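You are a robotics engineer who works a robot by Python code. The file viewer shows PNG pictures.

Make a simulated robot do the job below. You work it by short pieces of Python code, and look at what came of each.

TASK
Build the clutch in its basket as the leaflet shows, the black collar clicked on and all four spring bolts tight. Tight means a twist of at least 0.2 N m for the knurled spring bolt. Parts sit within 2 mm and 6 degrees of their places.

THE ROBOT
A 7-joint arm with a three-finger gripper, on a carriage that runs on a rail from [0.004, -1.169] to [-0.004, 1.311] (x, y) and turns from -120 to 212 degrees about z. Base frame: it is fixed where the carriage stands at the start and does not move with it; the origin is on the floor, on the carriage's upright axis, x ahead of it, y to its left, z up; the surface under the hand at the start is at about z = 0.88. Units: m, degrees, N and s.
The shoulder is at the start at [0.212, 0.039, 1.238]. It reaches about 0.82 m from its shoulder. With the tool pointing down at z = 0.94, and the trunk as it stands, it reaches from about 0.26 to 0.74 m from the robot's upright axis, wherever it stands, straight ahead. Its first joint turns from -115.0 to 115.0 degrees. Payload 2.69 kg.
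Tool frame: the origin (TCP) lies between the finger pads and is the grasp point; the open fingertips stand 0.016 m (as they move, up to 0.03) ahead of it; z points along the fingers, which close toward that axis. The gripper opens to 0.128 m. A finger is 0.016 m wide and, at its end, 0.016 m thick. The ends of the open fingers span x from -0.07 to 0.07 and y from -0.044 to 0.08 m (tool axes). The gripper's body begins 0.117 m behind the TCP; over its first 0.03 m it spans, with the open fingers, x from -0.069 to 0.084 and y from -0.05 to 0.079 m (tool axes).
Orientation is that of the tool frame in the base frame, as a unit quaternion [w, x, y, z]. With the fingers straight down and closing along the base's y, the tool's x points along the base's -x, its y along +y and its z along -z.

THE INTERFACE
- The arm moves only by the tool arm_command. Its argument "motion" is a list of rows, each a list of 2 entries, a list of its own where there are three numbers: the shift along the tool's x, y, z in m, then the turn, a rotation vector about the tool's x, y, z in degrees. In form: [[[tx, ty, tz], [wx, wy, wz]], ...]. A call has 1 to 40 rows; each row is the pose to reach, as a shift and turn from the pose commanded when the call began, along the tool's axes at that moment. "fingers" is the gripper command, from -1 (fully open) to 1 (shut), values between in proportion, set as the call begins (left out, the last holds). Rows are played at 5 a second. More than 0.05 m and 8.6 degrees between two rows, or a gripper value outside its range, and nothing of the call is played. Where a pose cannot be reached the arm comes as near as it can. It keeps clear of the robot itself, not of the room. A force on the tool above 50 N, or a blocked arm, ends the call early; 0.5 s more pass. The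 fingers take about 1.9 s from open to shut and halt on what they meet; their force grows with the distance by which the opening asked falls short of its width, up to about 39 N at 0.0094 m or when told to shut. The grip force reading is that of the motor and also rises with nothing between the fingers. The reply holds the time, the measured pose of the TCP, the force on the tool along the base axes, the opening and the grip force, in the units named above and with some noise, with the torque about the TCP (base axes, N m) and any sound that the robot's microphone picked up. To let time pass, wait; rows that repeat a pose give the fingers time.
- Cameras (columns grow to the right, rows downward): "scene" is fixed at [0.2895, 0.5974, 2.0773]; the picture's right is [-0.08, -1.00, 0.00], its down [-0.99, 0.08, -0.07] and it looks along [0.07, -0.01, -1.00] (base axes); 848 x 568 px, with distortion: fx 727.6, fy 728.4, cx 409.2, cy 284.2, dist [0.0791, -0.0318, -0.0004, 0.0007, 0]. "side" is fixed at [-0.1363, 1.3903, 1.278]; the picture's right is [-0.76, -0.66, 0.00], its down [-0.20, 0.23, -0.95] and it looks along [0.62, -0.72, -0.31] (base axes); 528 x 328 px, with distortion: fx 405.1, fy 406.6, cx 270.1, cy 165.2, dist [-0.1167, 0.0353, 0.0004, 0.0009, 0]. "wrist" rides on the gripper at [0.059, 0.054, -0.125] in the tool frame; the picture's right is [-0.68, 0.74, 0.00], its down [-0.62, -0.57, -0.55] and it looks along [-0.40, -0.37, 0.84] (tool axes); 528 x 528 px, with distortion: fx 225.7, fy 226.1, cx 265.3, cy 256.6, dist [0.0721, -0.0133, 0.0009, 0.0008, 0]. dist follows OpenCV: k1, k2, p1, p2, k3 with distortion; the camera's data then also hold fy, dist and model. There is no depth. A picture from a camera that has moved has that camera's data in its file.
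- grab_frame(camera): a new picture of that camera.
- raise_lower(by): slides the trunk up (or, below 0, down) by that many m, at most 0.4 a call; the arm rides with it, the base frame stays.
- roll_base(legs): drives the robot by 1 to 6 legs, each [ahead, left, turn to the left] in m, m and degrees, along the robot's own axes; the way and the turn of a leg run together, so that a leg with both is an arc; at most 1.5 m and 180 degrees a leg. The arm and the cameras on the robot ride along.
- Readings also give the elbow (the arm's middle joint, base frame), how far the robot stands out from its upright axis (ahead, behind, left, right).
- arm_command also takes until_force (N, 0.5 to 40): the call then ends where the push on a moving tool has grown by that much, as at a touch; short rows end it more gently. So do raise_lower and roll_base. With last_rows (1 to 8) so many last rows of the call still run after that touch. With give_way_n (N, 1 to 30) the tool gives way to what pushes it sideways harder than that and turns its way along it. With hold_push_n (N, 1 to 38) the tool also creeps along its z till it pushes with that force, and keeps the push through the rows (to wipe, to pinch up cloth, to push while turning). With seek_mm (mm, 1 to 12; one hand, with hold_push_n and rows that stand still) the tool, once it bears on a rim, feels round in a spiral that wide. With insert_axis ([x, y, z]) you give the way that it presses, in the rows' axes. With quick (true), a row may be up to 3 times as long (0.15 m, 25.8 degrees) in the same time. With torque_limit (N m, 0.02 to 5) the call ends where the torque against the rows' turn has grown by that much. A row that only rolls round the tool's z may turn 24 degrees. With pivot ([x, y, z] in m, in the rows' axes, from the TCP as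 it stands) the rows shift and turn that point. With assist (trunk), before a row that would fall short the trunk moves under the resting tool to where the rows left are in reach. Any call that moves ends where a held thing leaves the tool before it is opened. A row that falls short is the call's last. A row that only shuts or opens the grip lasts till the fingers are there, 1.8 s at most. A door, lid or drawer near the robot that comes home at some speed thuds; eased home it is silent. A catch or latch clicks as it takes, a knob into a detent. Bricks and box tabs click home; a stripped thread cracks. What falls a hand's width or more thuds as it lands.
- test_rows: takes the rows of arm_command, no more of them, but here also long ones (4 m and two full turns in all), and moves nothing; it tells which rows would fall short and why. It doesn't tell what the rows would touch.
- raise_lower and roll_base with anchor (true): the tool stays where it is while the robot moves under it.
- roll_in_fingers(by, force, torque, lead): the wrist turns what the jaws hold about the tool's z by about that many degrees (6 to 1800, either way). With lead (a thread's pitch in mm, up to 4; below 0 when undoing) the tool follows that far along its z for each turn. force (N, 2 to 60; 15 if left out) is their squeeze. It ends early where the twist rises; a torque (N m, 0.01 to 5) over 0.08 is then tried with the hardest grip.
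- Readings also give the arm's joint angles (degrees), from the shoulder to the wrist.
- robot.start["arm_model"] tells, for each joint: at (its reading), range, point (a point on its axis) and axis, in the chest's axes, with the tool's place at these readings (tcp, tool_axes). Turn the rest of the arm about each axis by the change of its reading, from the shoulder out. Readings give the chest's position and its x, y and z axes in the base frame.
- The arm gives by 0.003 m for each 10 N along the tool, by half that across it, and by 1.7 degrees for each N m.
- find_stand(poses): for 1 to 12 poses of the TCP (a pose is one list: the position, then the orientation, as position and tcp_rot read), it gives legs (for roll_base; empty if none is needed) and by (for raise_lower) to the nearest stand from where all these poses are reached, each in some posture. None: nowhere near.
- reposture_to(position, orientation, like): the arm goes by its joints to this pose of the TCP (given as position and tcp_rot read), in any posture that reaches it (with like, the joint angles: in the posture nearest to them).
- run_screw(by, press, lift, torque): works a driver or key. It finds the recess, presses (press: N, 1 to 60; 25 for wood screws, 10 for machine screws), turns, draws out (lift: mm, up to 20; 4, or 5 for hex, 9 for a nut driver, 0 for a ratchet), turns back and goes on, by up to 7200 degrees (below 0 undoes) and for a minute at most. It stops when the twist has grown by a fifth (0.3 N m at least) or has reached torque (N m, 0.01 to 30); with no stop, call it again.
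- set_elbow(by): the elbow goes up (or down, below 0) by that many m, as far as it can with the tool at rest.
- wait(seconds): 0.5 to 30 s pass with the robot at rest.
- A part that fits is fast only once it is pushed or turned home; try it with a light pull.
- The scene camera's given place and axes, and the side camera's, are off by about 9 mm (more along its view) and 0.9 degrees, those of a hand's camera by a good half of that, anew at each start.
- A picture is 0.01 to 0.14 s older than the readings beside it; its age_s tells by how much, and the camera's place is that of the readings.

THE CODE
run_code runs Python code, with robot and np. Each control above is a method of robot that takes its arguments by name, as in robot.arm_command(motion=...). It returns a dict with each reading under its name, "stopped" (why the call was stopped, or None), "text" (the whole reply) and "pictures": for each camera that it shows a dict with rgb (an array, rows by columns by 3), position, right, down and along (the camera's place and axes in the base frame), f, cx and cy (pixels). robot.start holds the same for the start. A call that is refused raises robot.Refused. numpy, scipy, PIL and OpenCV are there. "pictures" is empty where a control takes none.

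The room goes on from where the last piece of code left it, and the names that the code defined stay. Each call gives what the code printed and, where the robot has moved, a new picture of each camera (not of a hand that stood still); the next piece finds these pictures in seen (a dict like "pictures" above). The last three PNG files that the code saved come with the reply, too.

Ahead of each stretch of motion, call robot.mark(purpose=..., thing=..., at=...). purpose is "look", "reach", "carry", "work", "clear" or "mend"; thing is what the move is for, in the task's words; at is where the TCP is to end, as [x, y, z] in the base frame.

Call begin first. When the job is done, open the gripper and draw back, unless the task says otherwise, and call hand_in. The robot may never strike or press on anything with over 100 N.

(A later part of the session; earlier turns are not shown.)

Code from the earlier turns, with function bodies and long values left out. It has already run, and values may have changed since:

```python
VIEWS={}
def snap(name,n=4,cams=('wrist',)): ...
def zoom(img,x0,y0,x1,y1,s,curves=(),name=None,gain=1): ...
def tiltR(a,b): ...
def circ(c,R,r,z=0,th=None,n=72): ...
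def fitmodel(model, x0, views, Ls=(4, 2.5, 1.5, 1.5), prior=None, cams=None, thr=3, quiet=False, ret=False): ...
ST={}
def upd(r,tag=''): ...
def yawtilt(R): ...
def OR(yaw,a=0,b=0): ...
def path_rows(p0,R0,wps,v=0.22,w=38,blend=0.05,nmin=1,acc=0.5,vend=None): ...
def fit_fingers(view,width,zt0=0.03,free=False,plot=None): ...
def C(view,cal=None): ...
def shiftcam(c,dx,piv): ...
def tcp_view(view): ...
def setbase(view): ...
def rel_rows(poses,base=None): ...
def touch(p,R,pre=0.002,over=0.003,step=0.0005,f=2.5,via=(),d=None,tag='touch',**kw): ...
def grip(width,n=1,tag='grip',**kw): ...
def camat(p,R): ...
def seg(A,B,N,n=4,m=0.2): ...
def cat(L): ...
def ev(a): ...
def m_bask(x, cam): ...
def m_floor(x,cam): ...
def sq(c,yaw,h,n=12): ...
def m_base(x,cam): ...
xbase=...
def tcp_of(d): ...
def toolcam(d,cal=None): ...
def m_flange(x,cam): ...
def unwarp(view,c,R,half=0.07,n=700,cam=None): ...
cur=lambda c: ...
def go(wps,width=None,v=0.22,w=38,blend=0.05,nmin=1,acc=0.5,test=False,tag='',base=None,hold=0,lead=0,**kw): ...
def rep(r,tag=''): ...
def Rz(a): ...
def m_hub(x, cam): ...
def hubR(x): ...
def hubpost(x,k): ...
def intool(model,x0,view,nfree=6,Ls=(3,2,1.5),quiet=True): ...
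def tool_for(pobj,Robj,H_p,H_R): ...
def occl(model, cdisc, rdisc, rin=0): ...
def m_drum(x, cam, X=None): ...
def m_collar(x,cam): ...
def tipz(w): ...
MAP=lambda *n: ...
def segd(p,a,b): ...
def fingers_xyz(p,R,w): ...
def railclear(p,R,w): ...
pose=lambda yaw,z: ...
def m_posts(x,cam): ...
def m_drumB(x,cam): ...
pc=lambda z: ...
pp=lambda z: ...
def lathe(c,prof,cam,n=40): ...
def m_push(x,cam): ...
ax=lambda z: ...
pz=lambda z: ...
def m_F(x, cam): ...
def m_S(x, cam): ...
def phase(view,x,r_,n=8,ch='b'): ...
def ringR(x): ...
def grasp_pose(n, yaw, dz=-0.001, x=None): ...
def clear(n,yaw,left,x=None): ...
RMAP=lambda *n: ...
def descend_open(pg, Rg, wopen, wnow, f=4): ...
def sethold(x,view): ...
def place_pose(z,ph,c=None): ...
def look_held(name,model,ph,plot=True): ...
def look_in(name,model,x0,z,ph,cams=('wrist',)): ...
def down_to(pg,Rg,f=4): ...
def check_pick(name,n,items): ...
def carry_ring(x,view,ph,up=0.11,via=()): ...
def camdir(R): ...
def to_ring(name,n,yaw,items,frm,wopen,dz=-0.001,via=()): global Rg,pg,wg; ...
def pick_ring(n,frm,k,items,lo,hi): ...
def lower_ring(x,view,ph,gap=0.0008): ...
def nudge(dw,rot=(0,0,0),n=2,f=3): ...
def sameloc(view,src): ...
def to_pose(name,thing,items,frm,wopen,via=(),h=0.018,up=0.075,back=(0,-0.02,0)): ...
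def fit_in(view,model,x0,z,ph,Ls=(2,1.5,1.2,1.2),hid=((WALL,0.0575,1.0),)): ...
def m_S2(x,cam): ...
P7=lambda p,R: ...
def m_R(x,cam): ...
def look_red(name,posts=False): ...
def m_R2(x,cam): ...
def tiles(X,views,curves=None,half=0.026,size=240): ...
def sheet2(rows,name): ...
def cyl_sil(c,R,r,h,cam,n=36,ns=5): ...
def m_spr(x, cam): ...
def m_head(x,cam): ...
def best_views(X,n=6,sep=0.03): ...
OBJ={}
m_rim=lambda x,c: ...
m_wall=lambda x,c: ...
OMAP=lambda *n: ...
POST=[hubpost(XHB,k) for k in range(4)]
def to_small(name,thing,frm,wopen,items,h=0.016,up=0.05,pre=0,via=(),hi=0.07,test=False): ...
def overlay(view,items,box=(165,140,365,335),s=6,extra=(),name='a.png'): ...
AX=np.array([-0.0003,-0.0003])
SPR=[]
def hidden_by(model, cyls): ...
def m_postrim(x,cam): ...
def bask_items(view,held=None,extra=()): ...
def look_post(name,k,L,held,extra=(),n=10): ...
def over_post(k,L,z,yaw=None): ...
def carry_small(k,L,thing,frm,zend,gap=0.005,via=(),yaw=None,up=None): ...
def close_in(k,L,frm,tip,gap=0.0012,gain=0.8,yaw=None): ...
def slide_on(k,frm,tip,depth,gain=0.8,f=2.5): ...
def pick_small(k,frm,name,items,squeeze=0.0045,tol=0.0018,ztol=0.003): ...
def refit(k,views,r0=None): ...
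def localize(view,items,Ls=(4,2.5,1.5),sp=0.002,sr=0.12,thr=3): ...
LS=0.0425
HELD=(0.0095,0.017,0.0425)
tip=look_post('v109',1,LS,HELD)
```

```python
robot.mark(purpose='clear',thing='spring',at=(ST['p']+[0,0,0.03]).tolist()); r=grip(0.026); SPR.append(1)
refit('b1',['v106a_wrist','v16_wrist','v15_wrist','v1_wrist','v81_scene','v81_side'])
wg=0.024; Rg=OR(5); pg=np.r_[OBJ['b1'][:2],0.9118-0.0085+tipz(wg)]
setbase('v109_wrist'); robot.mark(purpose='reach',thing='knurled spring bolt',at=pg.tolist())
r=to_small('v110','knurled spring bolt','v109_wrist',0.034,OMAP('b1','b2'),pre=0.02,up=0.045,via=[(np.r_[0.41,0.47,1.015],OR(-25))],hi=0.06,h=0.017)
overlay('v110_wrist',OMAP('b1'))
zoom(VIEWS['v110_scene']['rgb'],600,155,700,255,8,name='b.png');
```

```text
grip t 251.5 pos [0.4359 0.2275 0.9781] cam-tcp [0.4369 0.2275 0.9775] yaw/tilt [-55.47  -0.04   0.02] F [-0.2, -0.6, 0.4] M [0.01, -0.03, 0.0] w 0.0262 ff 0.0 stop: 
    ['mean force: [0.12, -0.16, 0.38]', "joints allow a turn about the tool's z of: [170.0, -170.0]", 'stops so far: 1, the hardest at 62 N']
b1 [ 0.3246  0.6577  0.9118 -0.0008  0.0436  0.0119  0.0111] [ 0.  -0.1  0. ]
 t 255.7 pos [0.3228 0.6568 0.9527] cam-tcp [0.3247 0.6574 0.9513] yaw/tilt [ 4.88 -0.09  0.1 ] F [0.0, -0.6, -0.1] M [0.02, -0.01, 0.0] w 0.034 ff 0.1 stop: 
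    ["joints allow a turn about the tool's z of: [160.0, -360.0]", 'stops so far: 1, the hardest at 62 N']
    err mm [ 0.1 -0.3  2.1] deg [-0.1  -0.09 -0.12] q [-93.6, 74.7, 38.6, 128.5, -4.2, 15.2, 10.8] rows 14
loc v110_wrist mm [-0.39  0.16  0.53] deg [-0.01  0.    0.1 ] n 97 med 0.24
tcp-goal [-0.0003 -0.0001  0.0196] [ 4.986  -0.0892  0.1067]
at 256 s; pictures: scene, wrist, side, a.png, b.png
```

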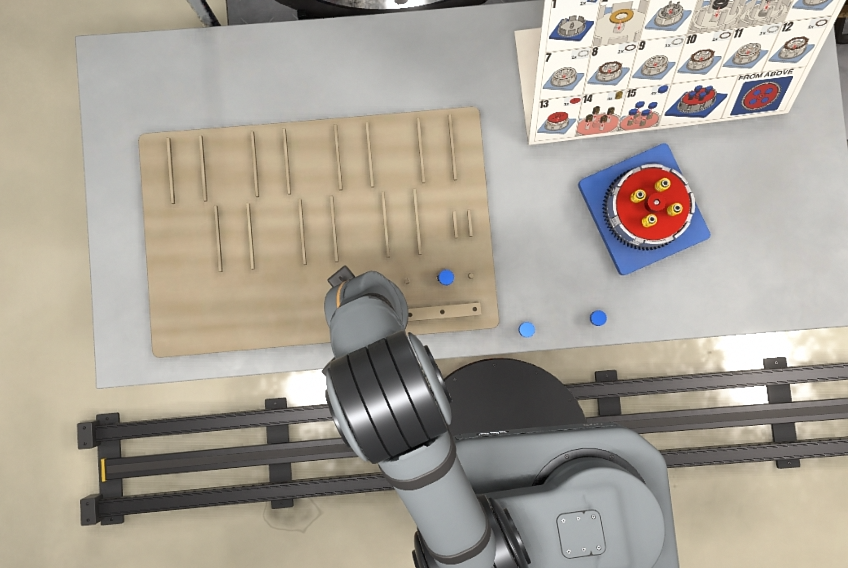

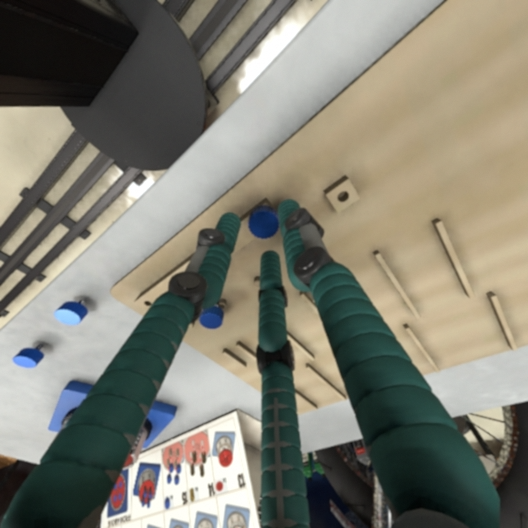

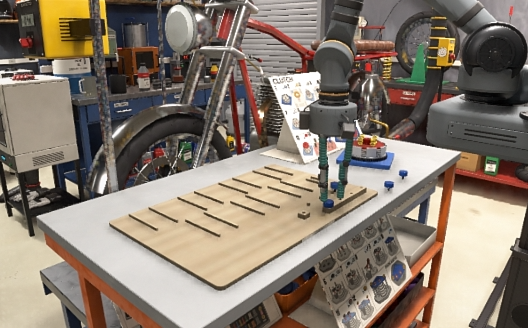

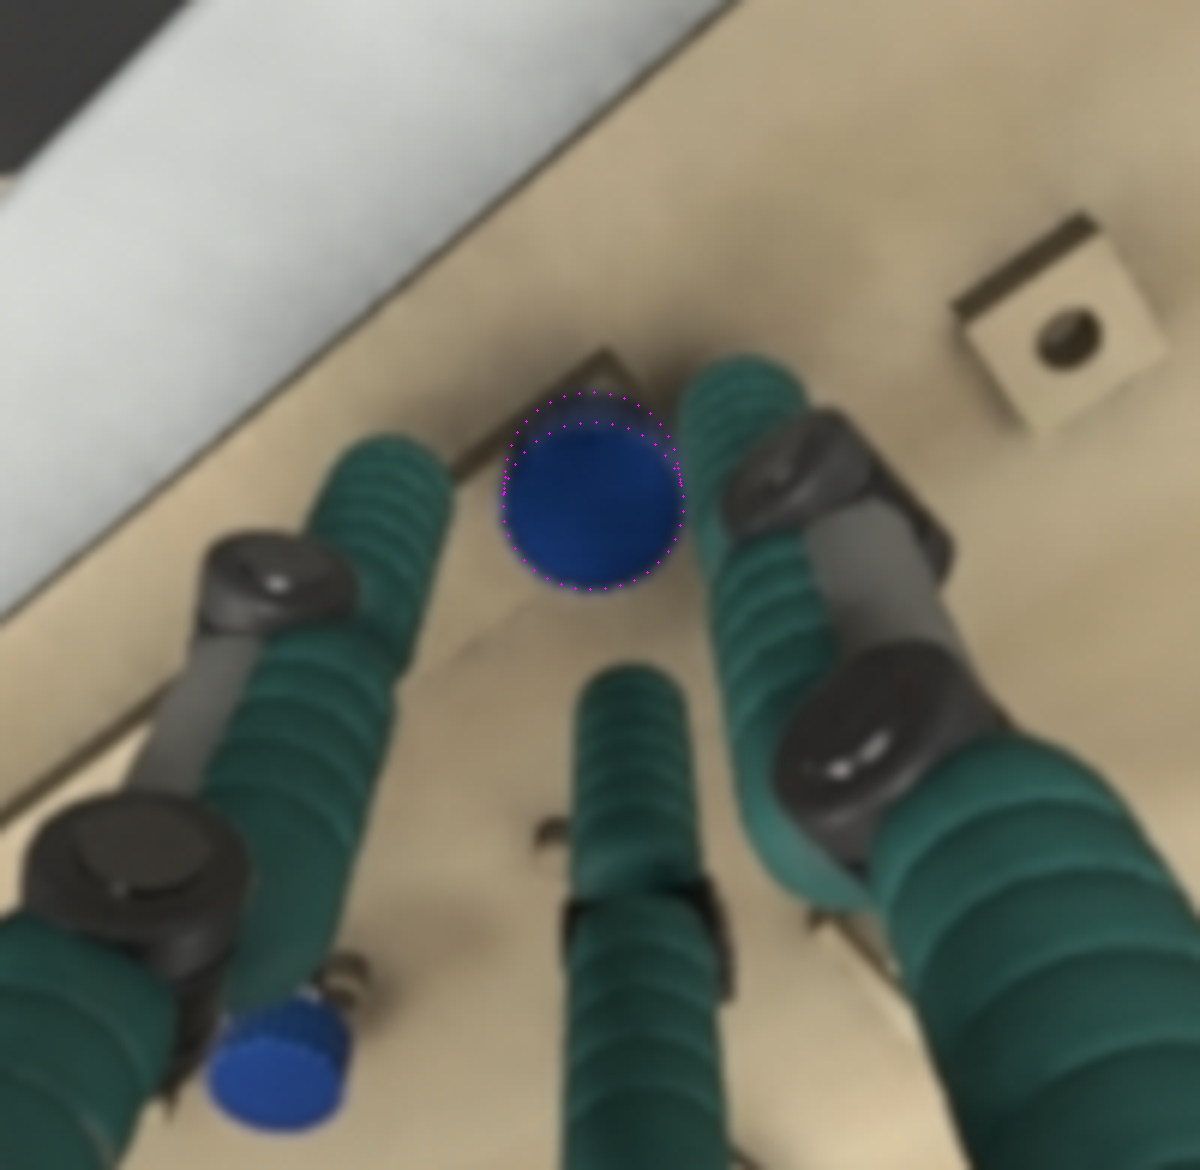

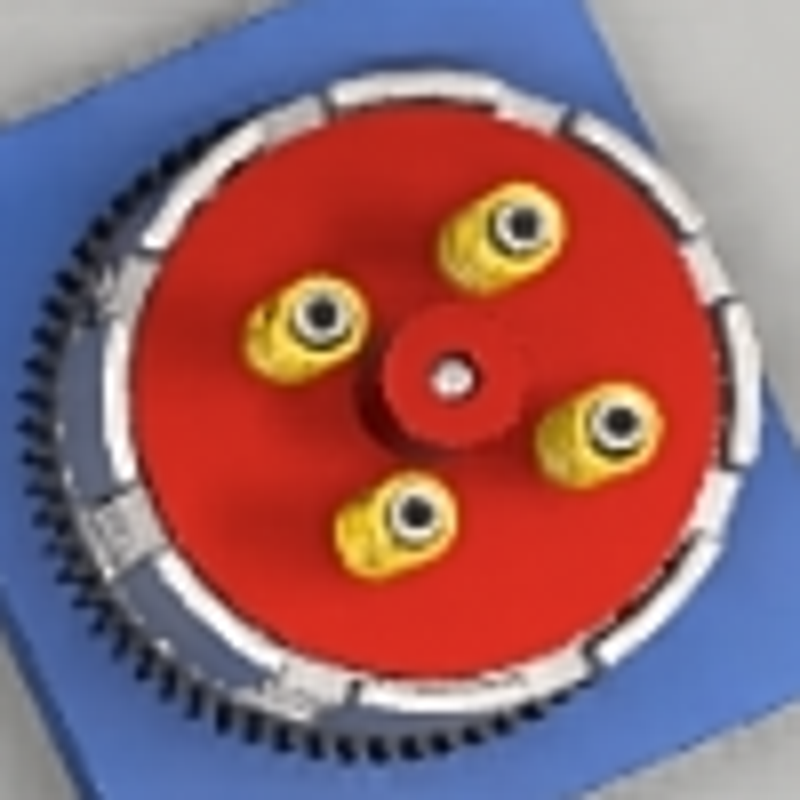

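```python
r=pick_small('b1','v110_wrist','v111',OMAP('b1','b2','b3','b4'),squeeze=0.006)
```

```text
t 257.4 pos [0.3244 0.6587 0.9341] cam-tcp [0.323  0.6589 0.9328] yaw/tilt [ 5.    0.28 -0.3 ] F [-0.3, -0.7, -0.3] M [-0.03, -0.02, -0.03] w 0.034 ff 0.0 stop: 
    ["joints allow a turn about the tool's z of: [160.0, -350.0]", 'stops so far: 1, the hardest at 62 N']
loc v111a_wrist mm [1.45 0.05 3.26] deg [0.79 1.16 0.27] n 218 med 0.3
tcp-goal mm [-0.1  1.3  3.9] [ 5.27  1.45 -1.08]
NOT GRIPPED
at 257 s; pictures: scene, wrist, side, a.png
```

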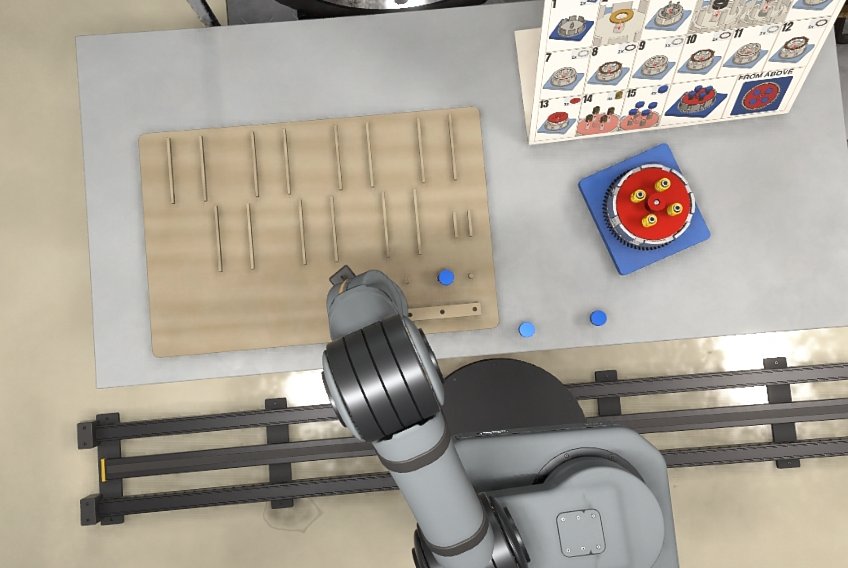

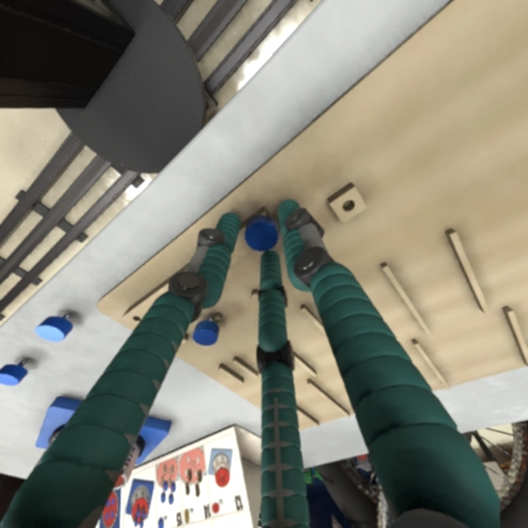

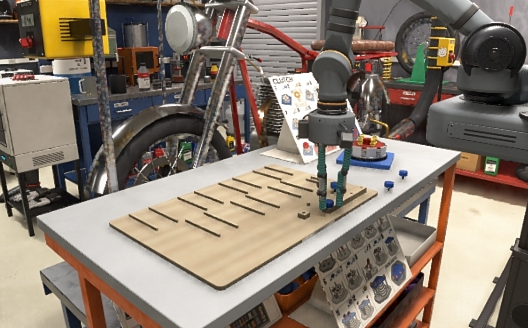

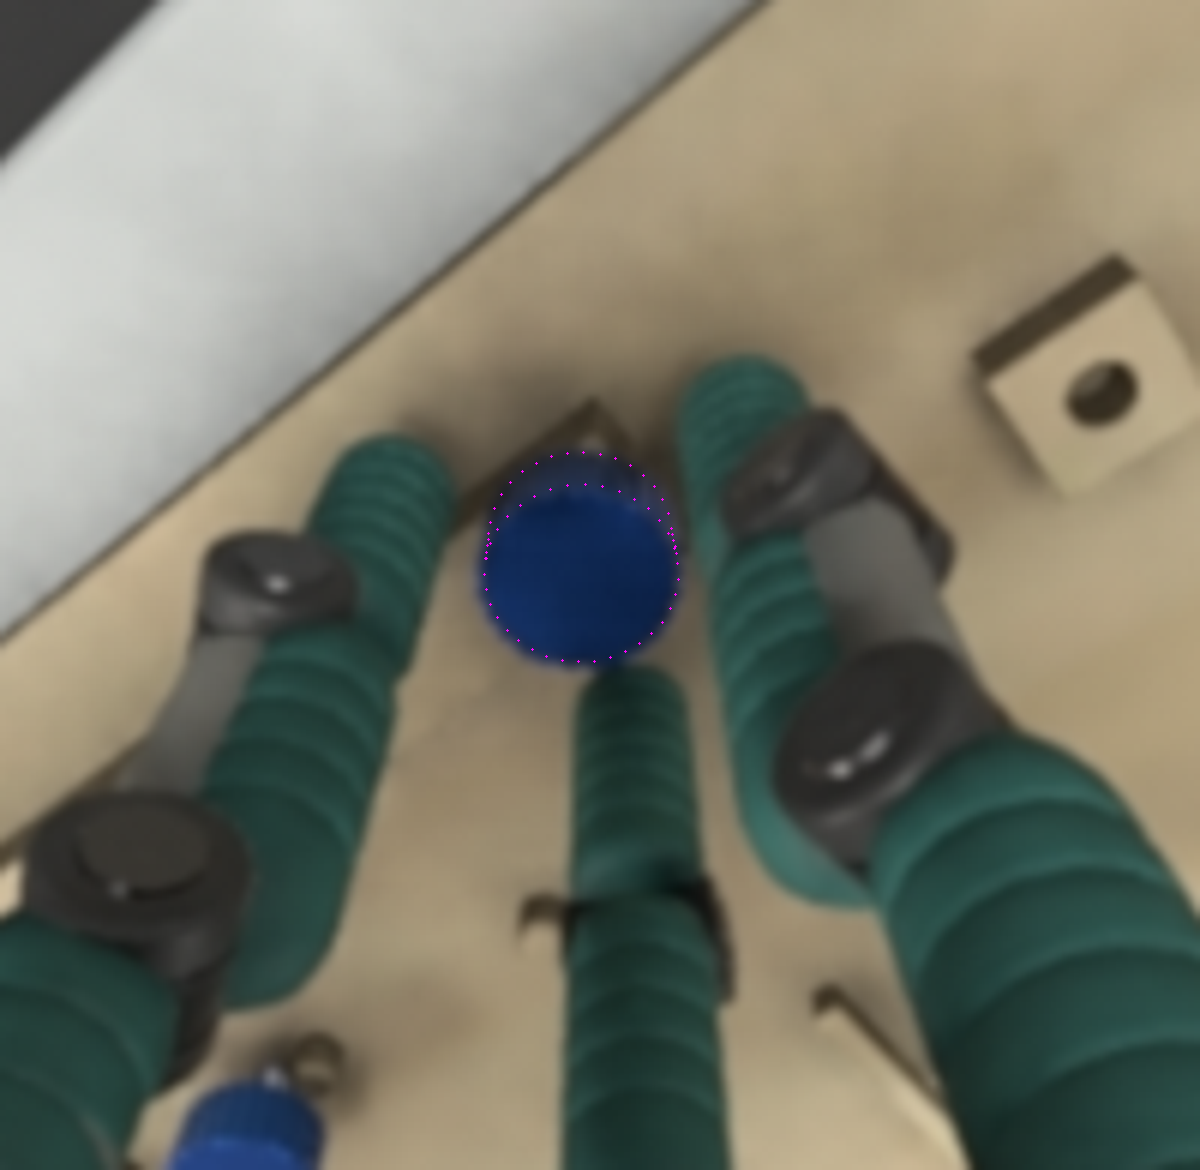

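```python
def m_top(x,cam):
    R=tiltR(x[3],x[4]); rim,sides,f=cyl_sil(x[:3],R,x[5],x[6],cam); a=circ(x[:3],R,x[5],0,n=36)
    return [a+('rgb',0,f),sides+('rgb',0)]
def head_in_tool(view,zin,z_sig=0.001,r_=0.012):
    # head's top centre in tool axes, its depth known roughly
    d=VIEWS[view]; dx=d.pop('dx',None); p,R=tcp_view(view)
    x0=np.r_[p+R@np.r_[AX,zin],np.radians(yawtilt(R)[1:]),r_,0.012]
    x=fitmodel(m_top,x0,[view],Ls=(4,2.5,1.5,1.2),prior=lambda x:np.r_[(x[2]-x0[2])/z_sig,(x[3:5]-x0[3:5])/1e-4,(x[5]-r_)/0.0003,(x[6]-0.012)/1e-5],quiet=True)
    overlay(view,[(m_top,x)],box=(215,175,315,275),s=10)
    if dx is not None: d['dx']=dx
    it=R.T@(x[:3]-p); print('head in tool mm',np.round(it*1000,2),'r',round(x[5]*1000,2),'| world shift to centre',np.round(1000*(R@np.r_[it[:2]-AX,0])[:2],2)); return it,R@np.r_[it[:2]-AX,0]
it,e=head_in_tool('v110_wrist',0.9513-0.001-0.9118); it,e=head_in_tool('v111a_wrist',0.9328-0.001-0.9118)
if np.hypot(*e[:2])<0.002:
    r=grip(wg-0.006); snap('v111',8,('wrist',)); it,e=head_in_tool('v111_wrist',0.020)
```

```text
head in tool mm [ 0.21  0.5  38.57] r 11.9 | world shift to centre [-0.57  0.75]
head in tool mm [ 0.68 -0.99 20.07] r 11.91 | world shift to centre [-0.92 -0.77]
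grip t 258.2 pos [0.3244 0.6585 0.9341] cam-tcp [0.3231 0.6587 0.9328] yaw/tilt [ 5.01  0.29 -0.3 ] F [0.1, -0.1, -0.1] M [0.04, -0.01, -0.03] w 0.0243 ff 22.0 stop: 
    ['mean force: [-0.09, 0.1, 0.43]', "joints allow a turn about the tool's z of: [160.0, -350.0]", 'stops so far: 1, the hardest at 62 N']
head in tool mm [-0.11  0.01 20.02] r 11.98 | world shift to centre [-0.21  0.3 ]
at 258 s; pictures: scene, wrist, side, a.png
```

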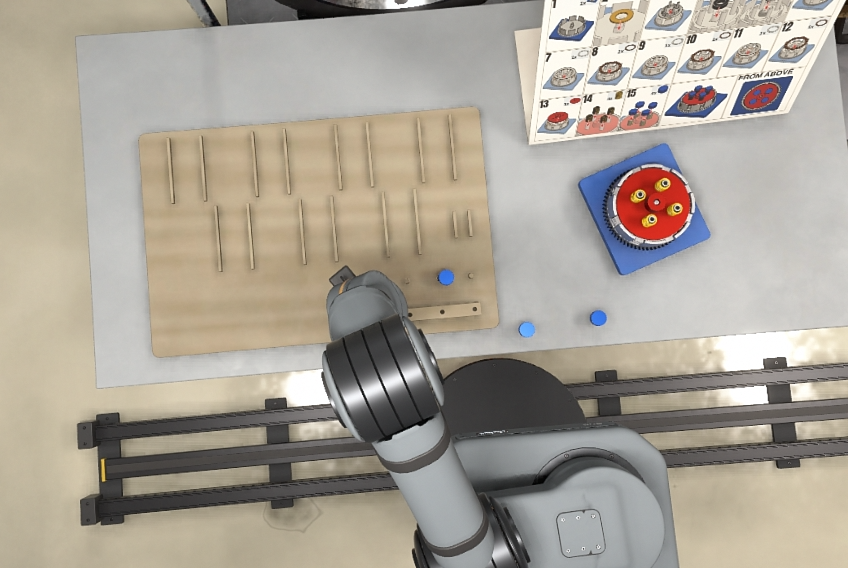

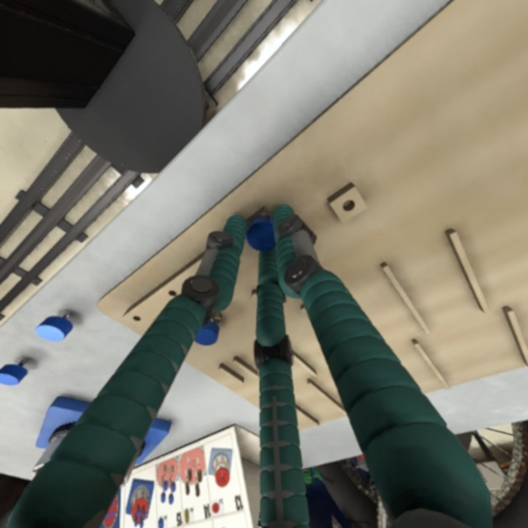

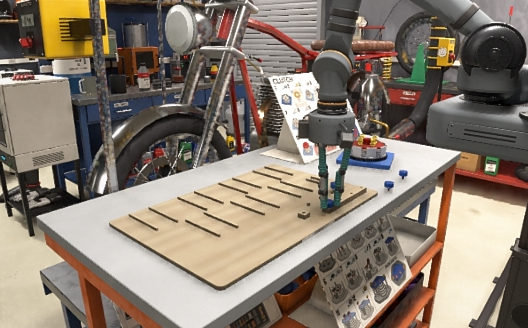

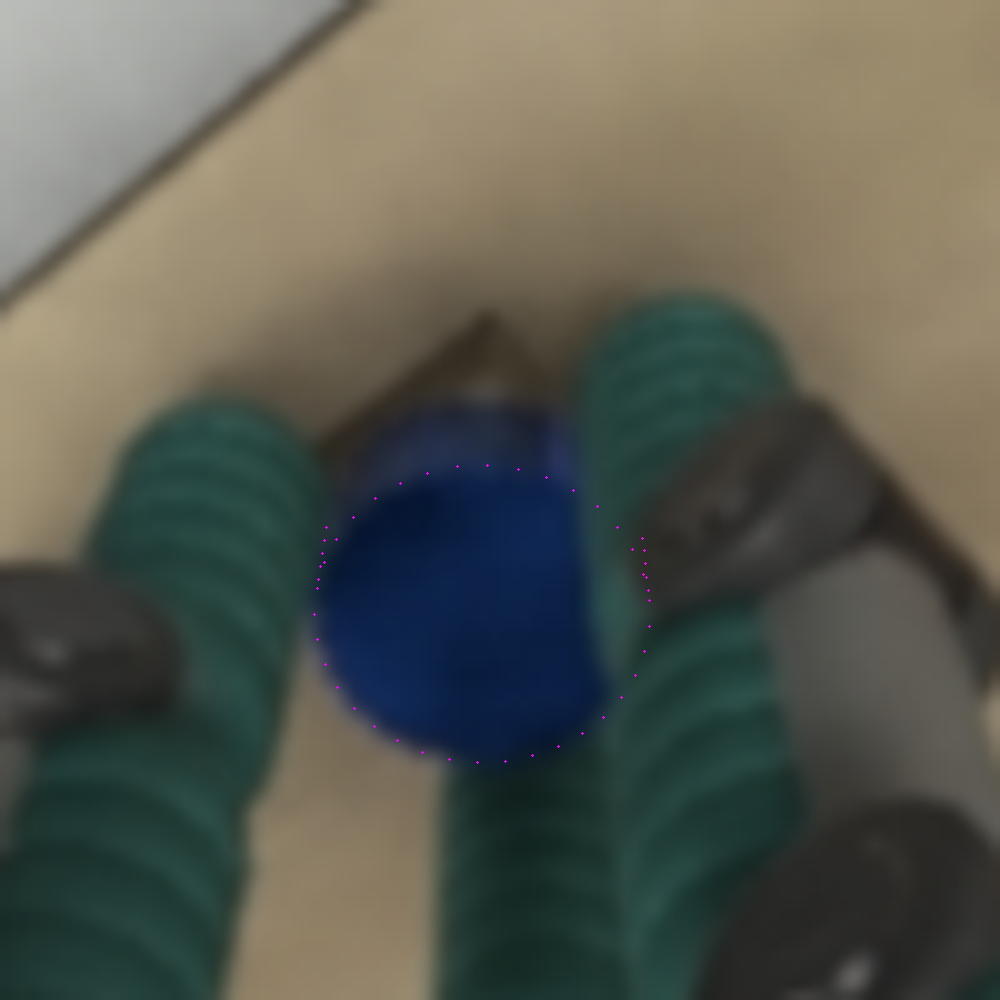

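```python
LB=0.045; HB=(0.013,0.0205,0.033); VIEWS['v111_wrist']['dx']=np.array([0.0005,-0.0003,-0.001,0,0,0]); VIEWS['v111_wrist']['piv']=tcp_of(VIEWS['v111_wrist'])[0]
r=carry_small(3,LB,'knurled spring bolt','v111_wrist',0.955,gap=0.006,via=[(np.r_[0.41,0.47,1.03],OR(20))],up=1.01,yaw=40); tip=look_post('v112',3,LB,HB)
snap('v112',8,('side','scene')); zoom(VIEWS['v112_side']['rgb'],335,95,415,175,10,name='b.png');
```

```text
t 261.9 pos [0.4917 0.2008 1.0124] cam-tcp [0.4932 0.2012 1.0104] yaw/tilt [39.74  0.22  0.03] F [0.1, 0.4, -0.8] M [0.03, 0.0, 0.02] w 0.0243 ff 22.4 stop: 
    ["joints allow a turn about the tool's z of: [270.0, -80.0]", 'stops so far: 1, the hardest at 62 N']
    err mm [ 2.4 -0.1  0.8] deg [-0.03  0.22 -0.26] q [-28.3, 71.7, 43.4, 93.6, -13.7, 50.3, -95.7] rows 16
loc v112_wrist mm [-0.36 -1.24 -0.33] deg [ 0.02 -0.08 -0.02] n 252 med 0.2
tcp [0.4928 0.1999 1.0101] [39.72  0.14  0.01] | end off post mm [ 1.95 -1.36  6.42]
at 262 s; pictures: scene, wrist, side, a.png, b.png
```

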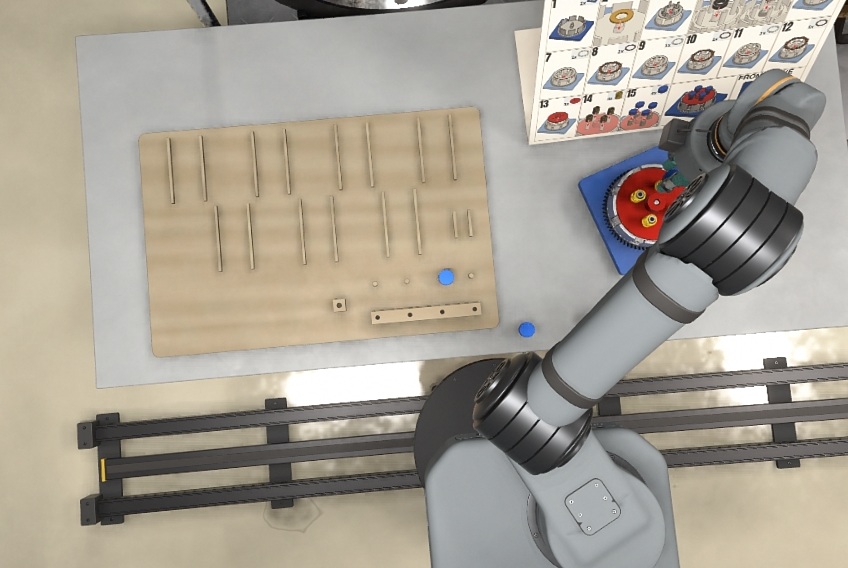

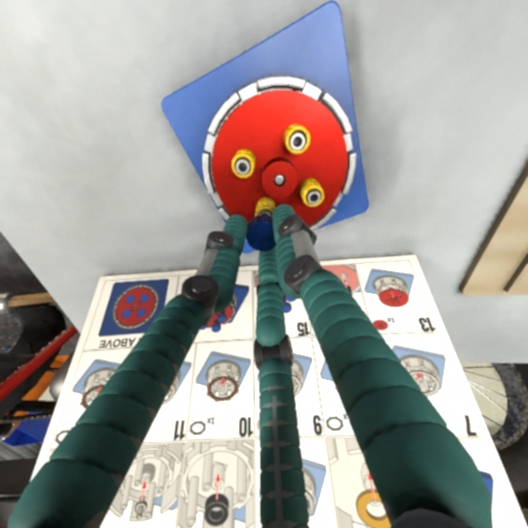

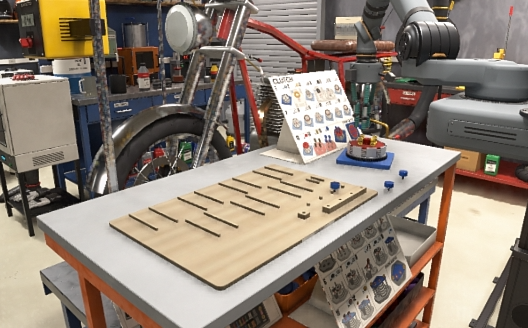

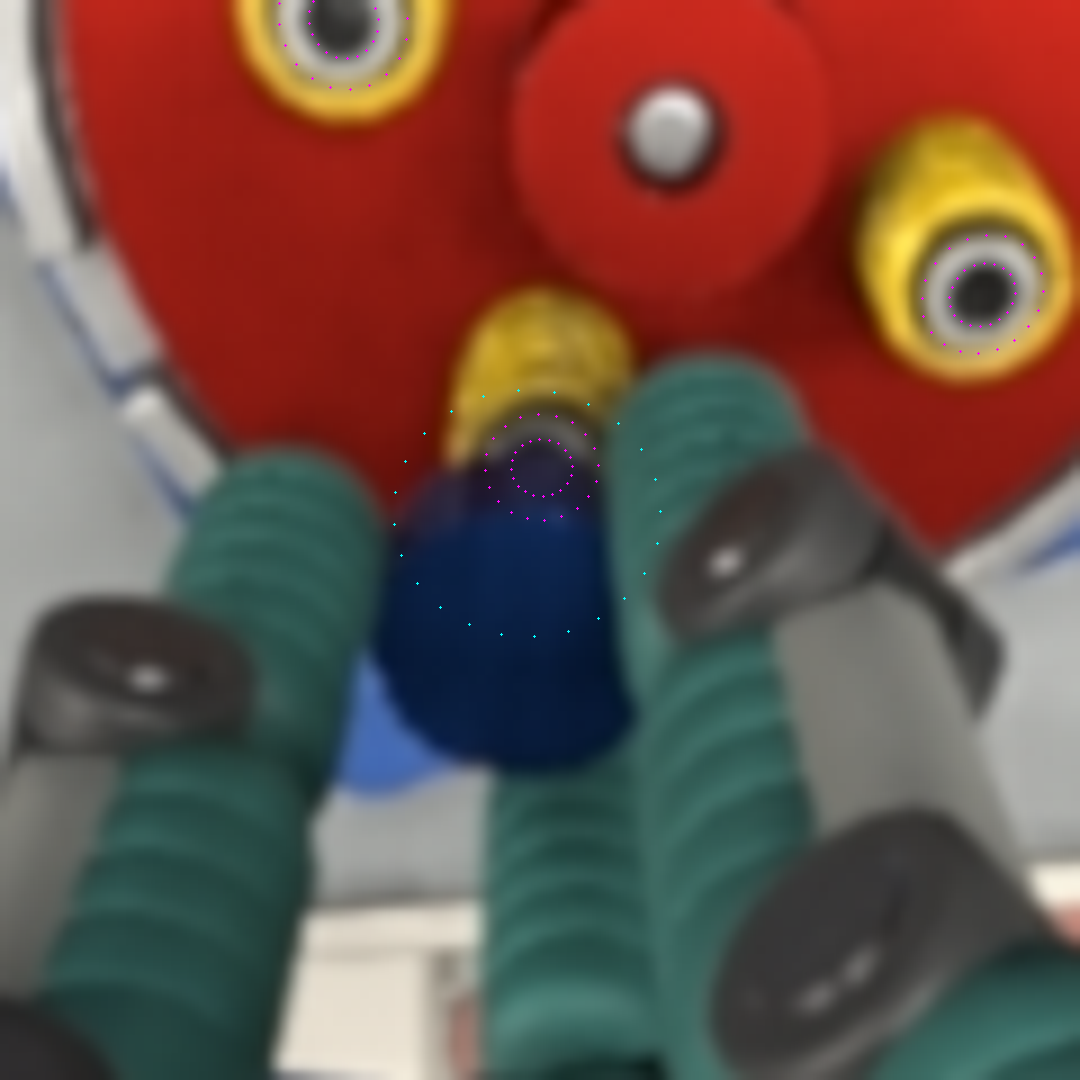

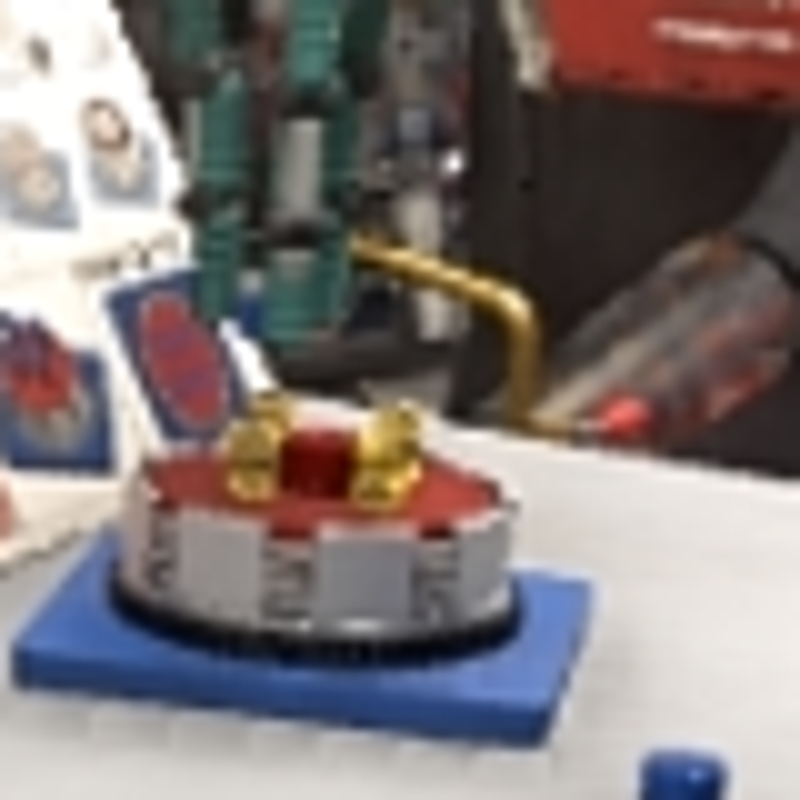

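```python
r=close_in(3,LB,'v112_wrist',tip,gap=0.002,gain=0.8); tip=look_post('v113',3,LB,HB)
```

```text
t 262.8 pos [0.4891 0.202  1.0089] cam-tcp [0.4889 0.2032 1.0076] yaw/tilt [39.66  0.22  0.  ] F [0.3, -0.1, -0.9] M [0.01, -0.01, 0.02] w 0.0243 ff 22.0 stop: 
    ["joints allow a turn about the tool's z of: [270.0, -80.0]", 'stops so far: 1, the hardest at 62 N']
loc v113_wrist mm [ 1.5  -1.75 -1.73] deg [ 0.05 -0.06 -0.01] n 250 med 0.22
tcp [0.4904 0.2015 1.0059] [39.65  0.16 -0.05] | end off post mm [-0.51  0.23  2.22]
at 263 s; pictures: scene, wrist, side, a.png
```

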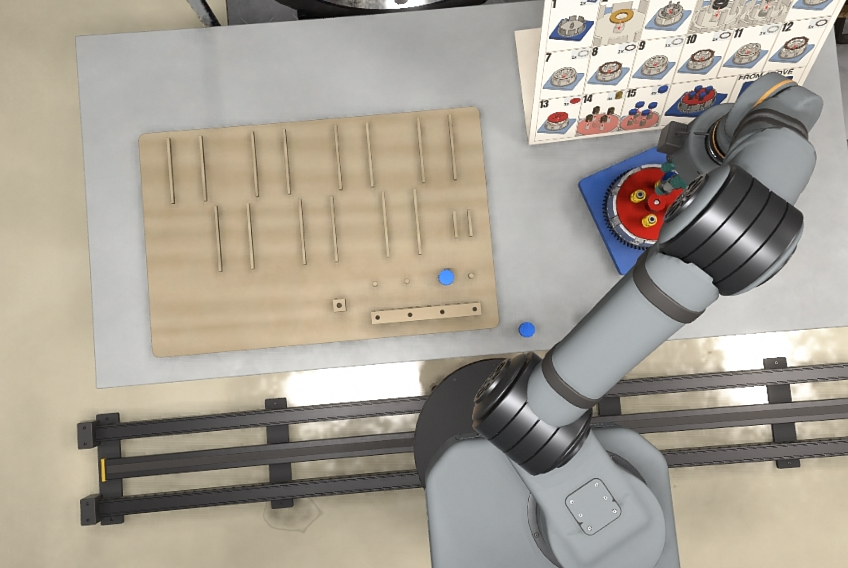

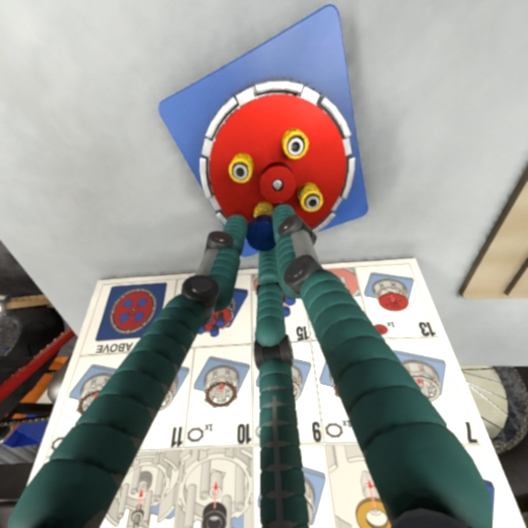

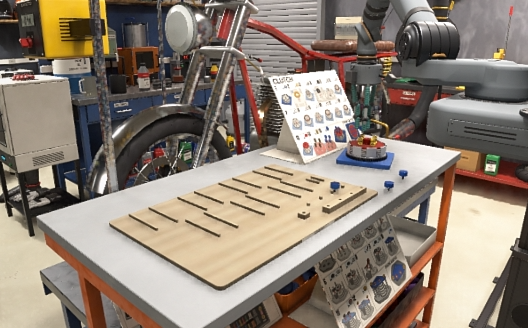

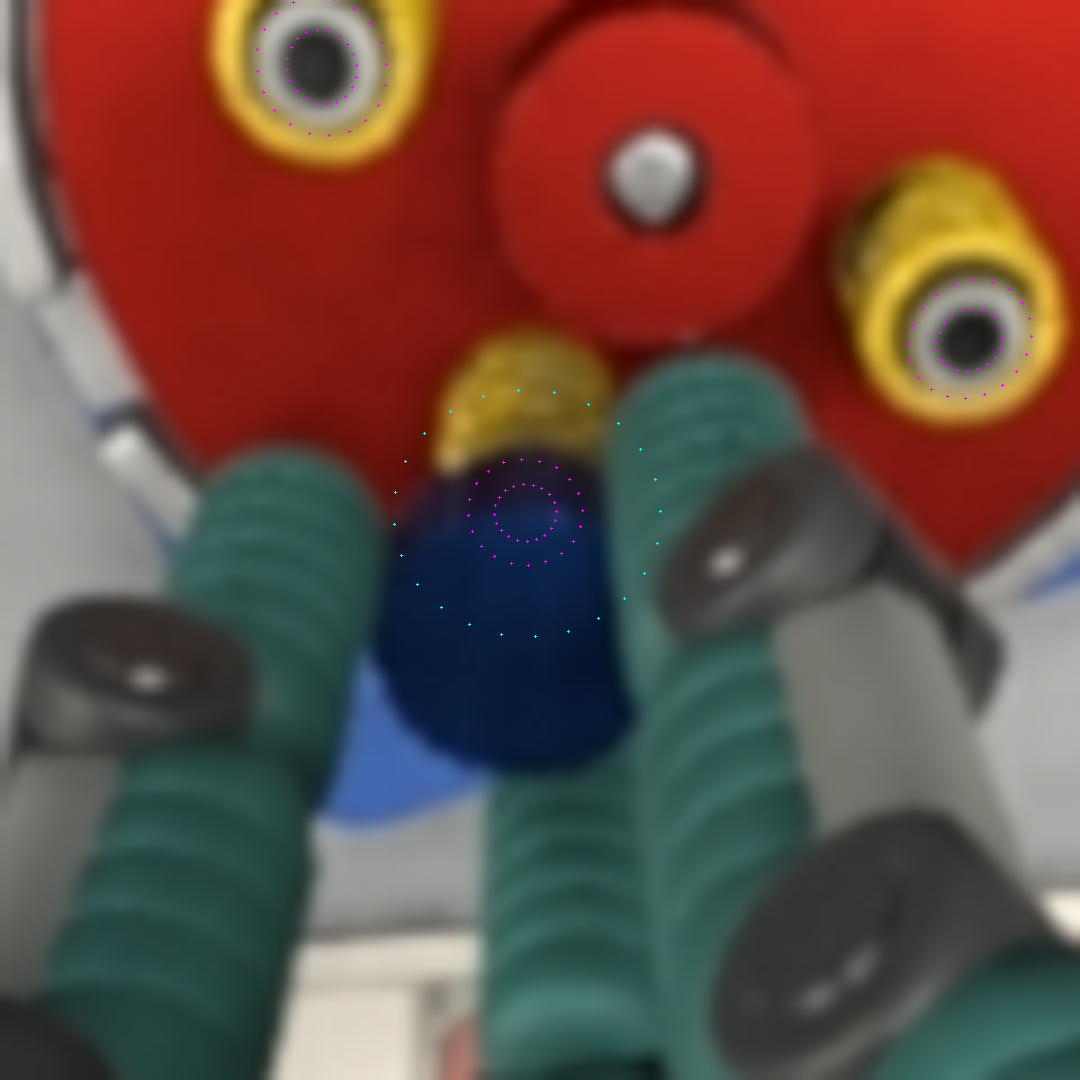

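```python
def tip_in(k,frm,tip,depth=0.010,gain=0.6,f=2.5):
    setbase(frm); e=(POST[k]-tip)[:2]*gain; p0,R0=ST['p'].copy(),ST['R'].copy(); h=tip[2]-POST[k][2]
    ds=np.r_[h*0.3,h*0.7,h+np.arange(0,depth+1e-6,0.001)]
    r=robot.arm_command(motion=rel_rows([(p0+np.r_[e,-d],R0) for d in ds]),until_force=f); upd(r); rep(r); return r
r=tip_in(3,'v113_wrist',tip); tip=look_post('v114',3,LB,HB)
```

```text
t 266.1 pos [0.4895 0.2032 0.9988] cam-tcp [0.4909 0.203  0.9964] yaw/tilt [39.64  0.26 -0.13] F [0.4, -0.7, 0.5] M [0.05, 0.0, 0.03] w 0.0243 ff 22.6 stop: stopped in row 13: the force on the tool changed by as much 
    ["joints allow a turn about the tool's z of: [270.0, -80.0]", 'stops so far: 1, the hardest at 62 N']
loc v114_wrist mm [ 0.09 -1.98 -1.82] deg [ 0.02 -0.09  0.03] n 244 med 0.21
tcp [0.491  0.201  0.9946] [39.67  0.17 -0.15] | end off post mm [ 0.09 -0.15 -9.03]
at 266 s; pictures: scene, wrist, side, a.png
```

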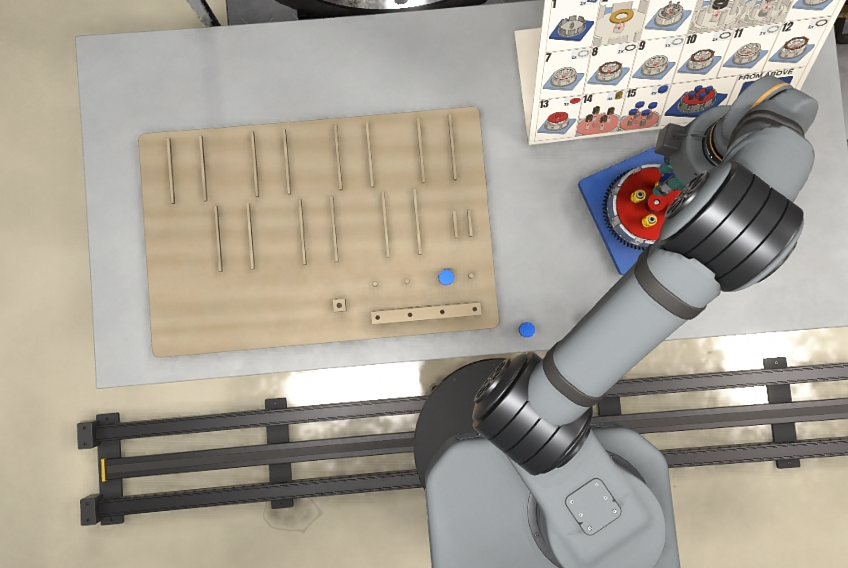

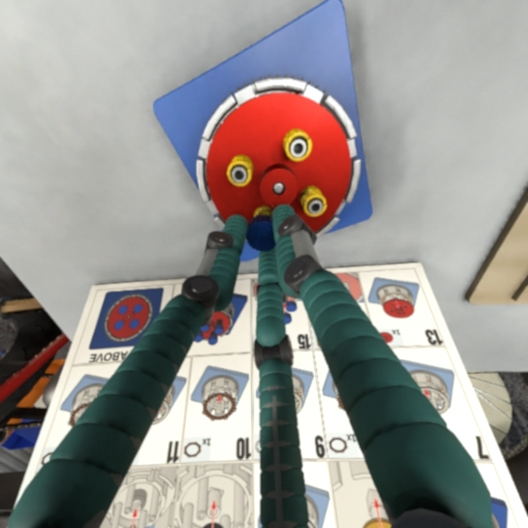

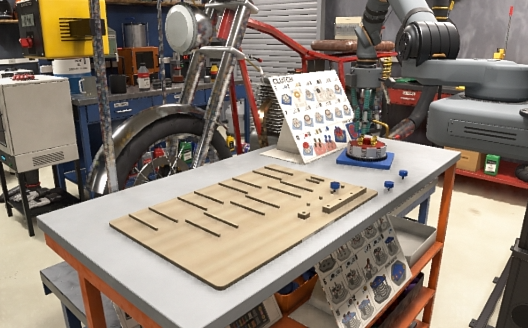

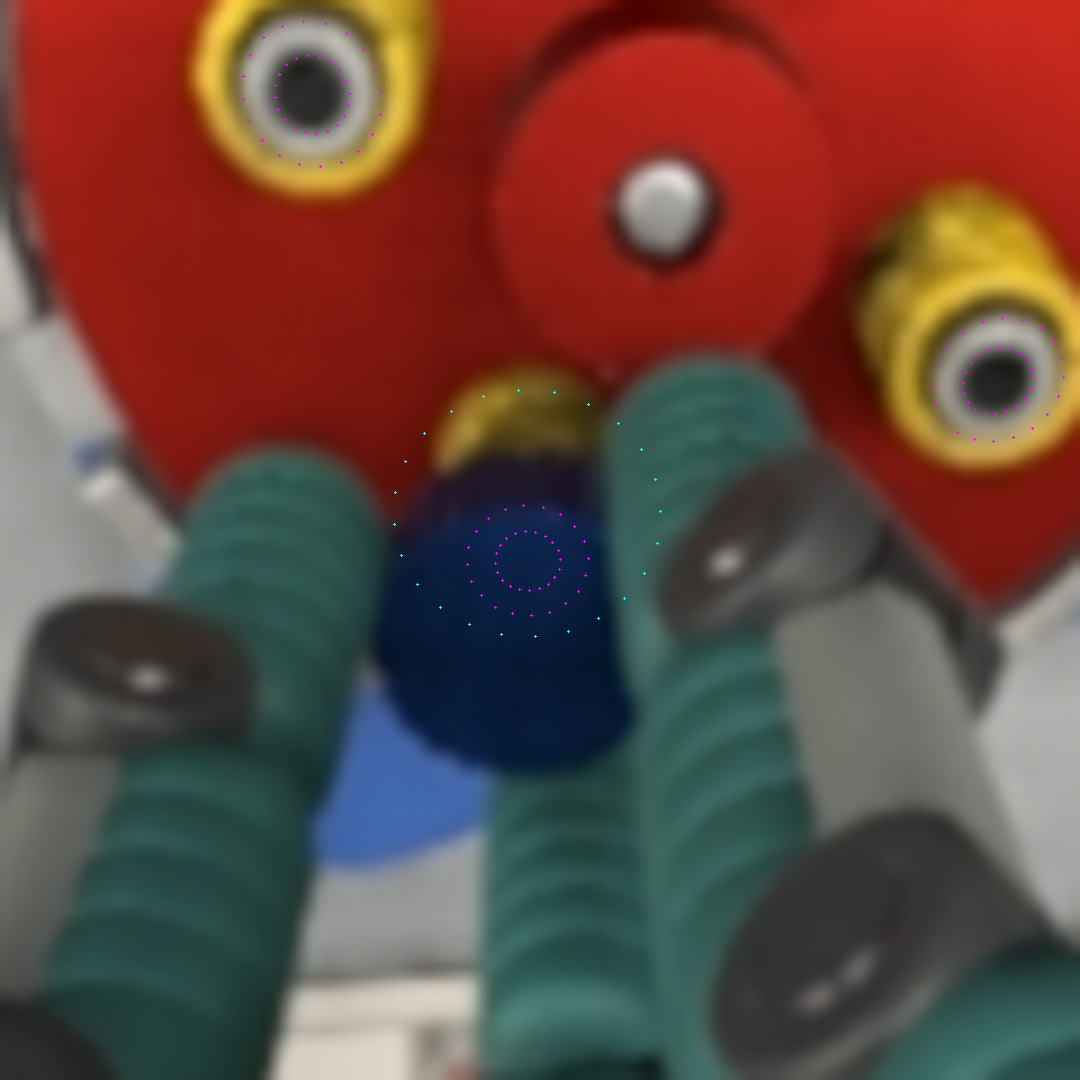

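```python
robot.mark(purpose='work',thing='knurled spring bolt',at=(ST['p']-[0,0,0.003]).tolist())
r=robot.roll_in_fingers(by=720,force=15,torque=0.3,lead=1.0); upd(r); rep(r); print(r['text'])
def bolt_height(name,k,z0,extra=()):
    v=name+'_wrist'; snap(name,10,('wrist',)); cy=list(extra)+[(POST[k][:2],0.013,z0-0.012,z0)]
    localize(v,bask_items(v,None,cy)); p,R=tcp_view(v)
    x0=np.r_[POST[k][:2],z0,0,0,0.012,0.012]
    x=fitmodel(m_top,x0,[v],Ls=(3,2,1.5,1.2),prior=lambda x:np.r_[(x[:2]-x0[:2])/0.00015,(x[3:5])/1e-4,(x[5]-0.012)/0.0002,(x[6]-0.012)/1e-5],quiet=True)
    print('tcp',p,np.round(yawtilt(R),2),'axis off post mm',np.round((p+R@np.r_[AX,0.025]-POST[k])[:2]*1000,2),'| head top z %.4f'%x[2],'off',np.round((x[:2]-x0[:2])*1000,2),'in tool z %.4f'%(p[2]-x[2]))
    overlay(v,[(m_top,x)],box=(205,165,325,285),s=9); return x
xh=bolt_height('v115',3,0.972)
```

```text
t 304.1 pos [0.4901 0.2012 0.9958] cam-tcp [0.4908 0.2017 0.9948] yaw/tilt [-140.6     0.04   -0.1 ] F [0.3, 0.0, -0.2] M [-0.02, -0.02, -0.03] w 0.0372 ff 0.0 stop: 
    ['mean force: [0.21, 0.15, -0.14]', 'stops so far: 1, the hardest at 62 N', 'fingers rolled: 720.0', 'strokes: 5']
time: 304.1
position: [0.4901, 0.2012, 0.9958]
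tcp_rot: [-0.002, 0.941, 0.339, 0.002]
contact_force: [0.3, 0.0, -0.2]
mean force: [0.21, 0.15, -0.14]
moment: [-0.02, -0.02, -0.03]
width: 0.0372
finger_force: 0.0
joint angles: [-21.7, 64.7, 43.0, 100.4, -10.7, 42.6, 86.5]
elbow: [0.366, 0.3128, 1.4406]
trunk travel left (down, up): [-0.872, 0.118]
robot x, y, heading: [-0.0007, 0.4078, 0.3]
stands out: [0.596, 0.219, 1.117, 1.783]
chest position: [-0.0018, 0.4036, 1.2547]
chest axes: [[1.0, 0.0064, 0.0], [-0.0064, 1.0, 0.0], [0.0, 0.0, 1.0]]
stops so far: 1, the hardest at 62 N
fingers rolled: 720.0
strokes: 5
loc v115_wrist mm [ 1.46 -1.55 -2.66] deg [0.17 0.06 0.04] n 170 med 0.23
tcp [0.4922 0.2002 0.9921] [-140.56    0.09   -0.27] axis off post mm [ 0.6  -0.93] | head top z 0.9704 off [-0.01 -0.31] in tool z 0.0217
at 304 s; pictures: scene, wrist, side, a.png
```

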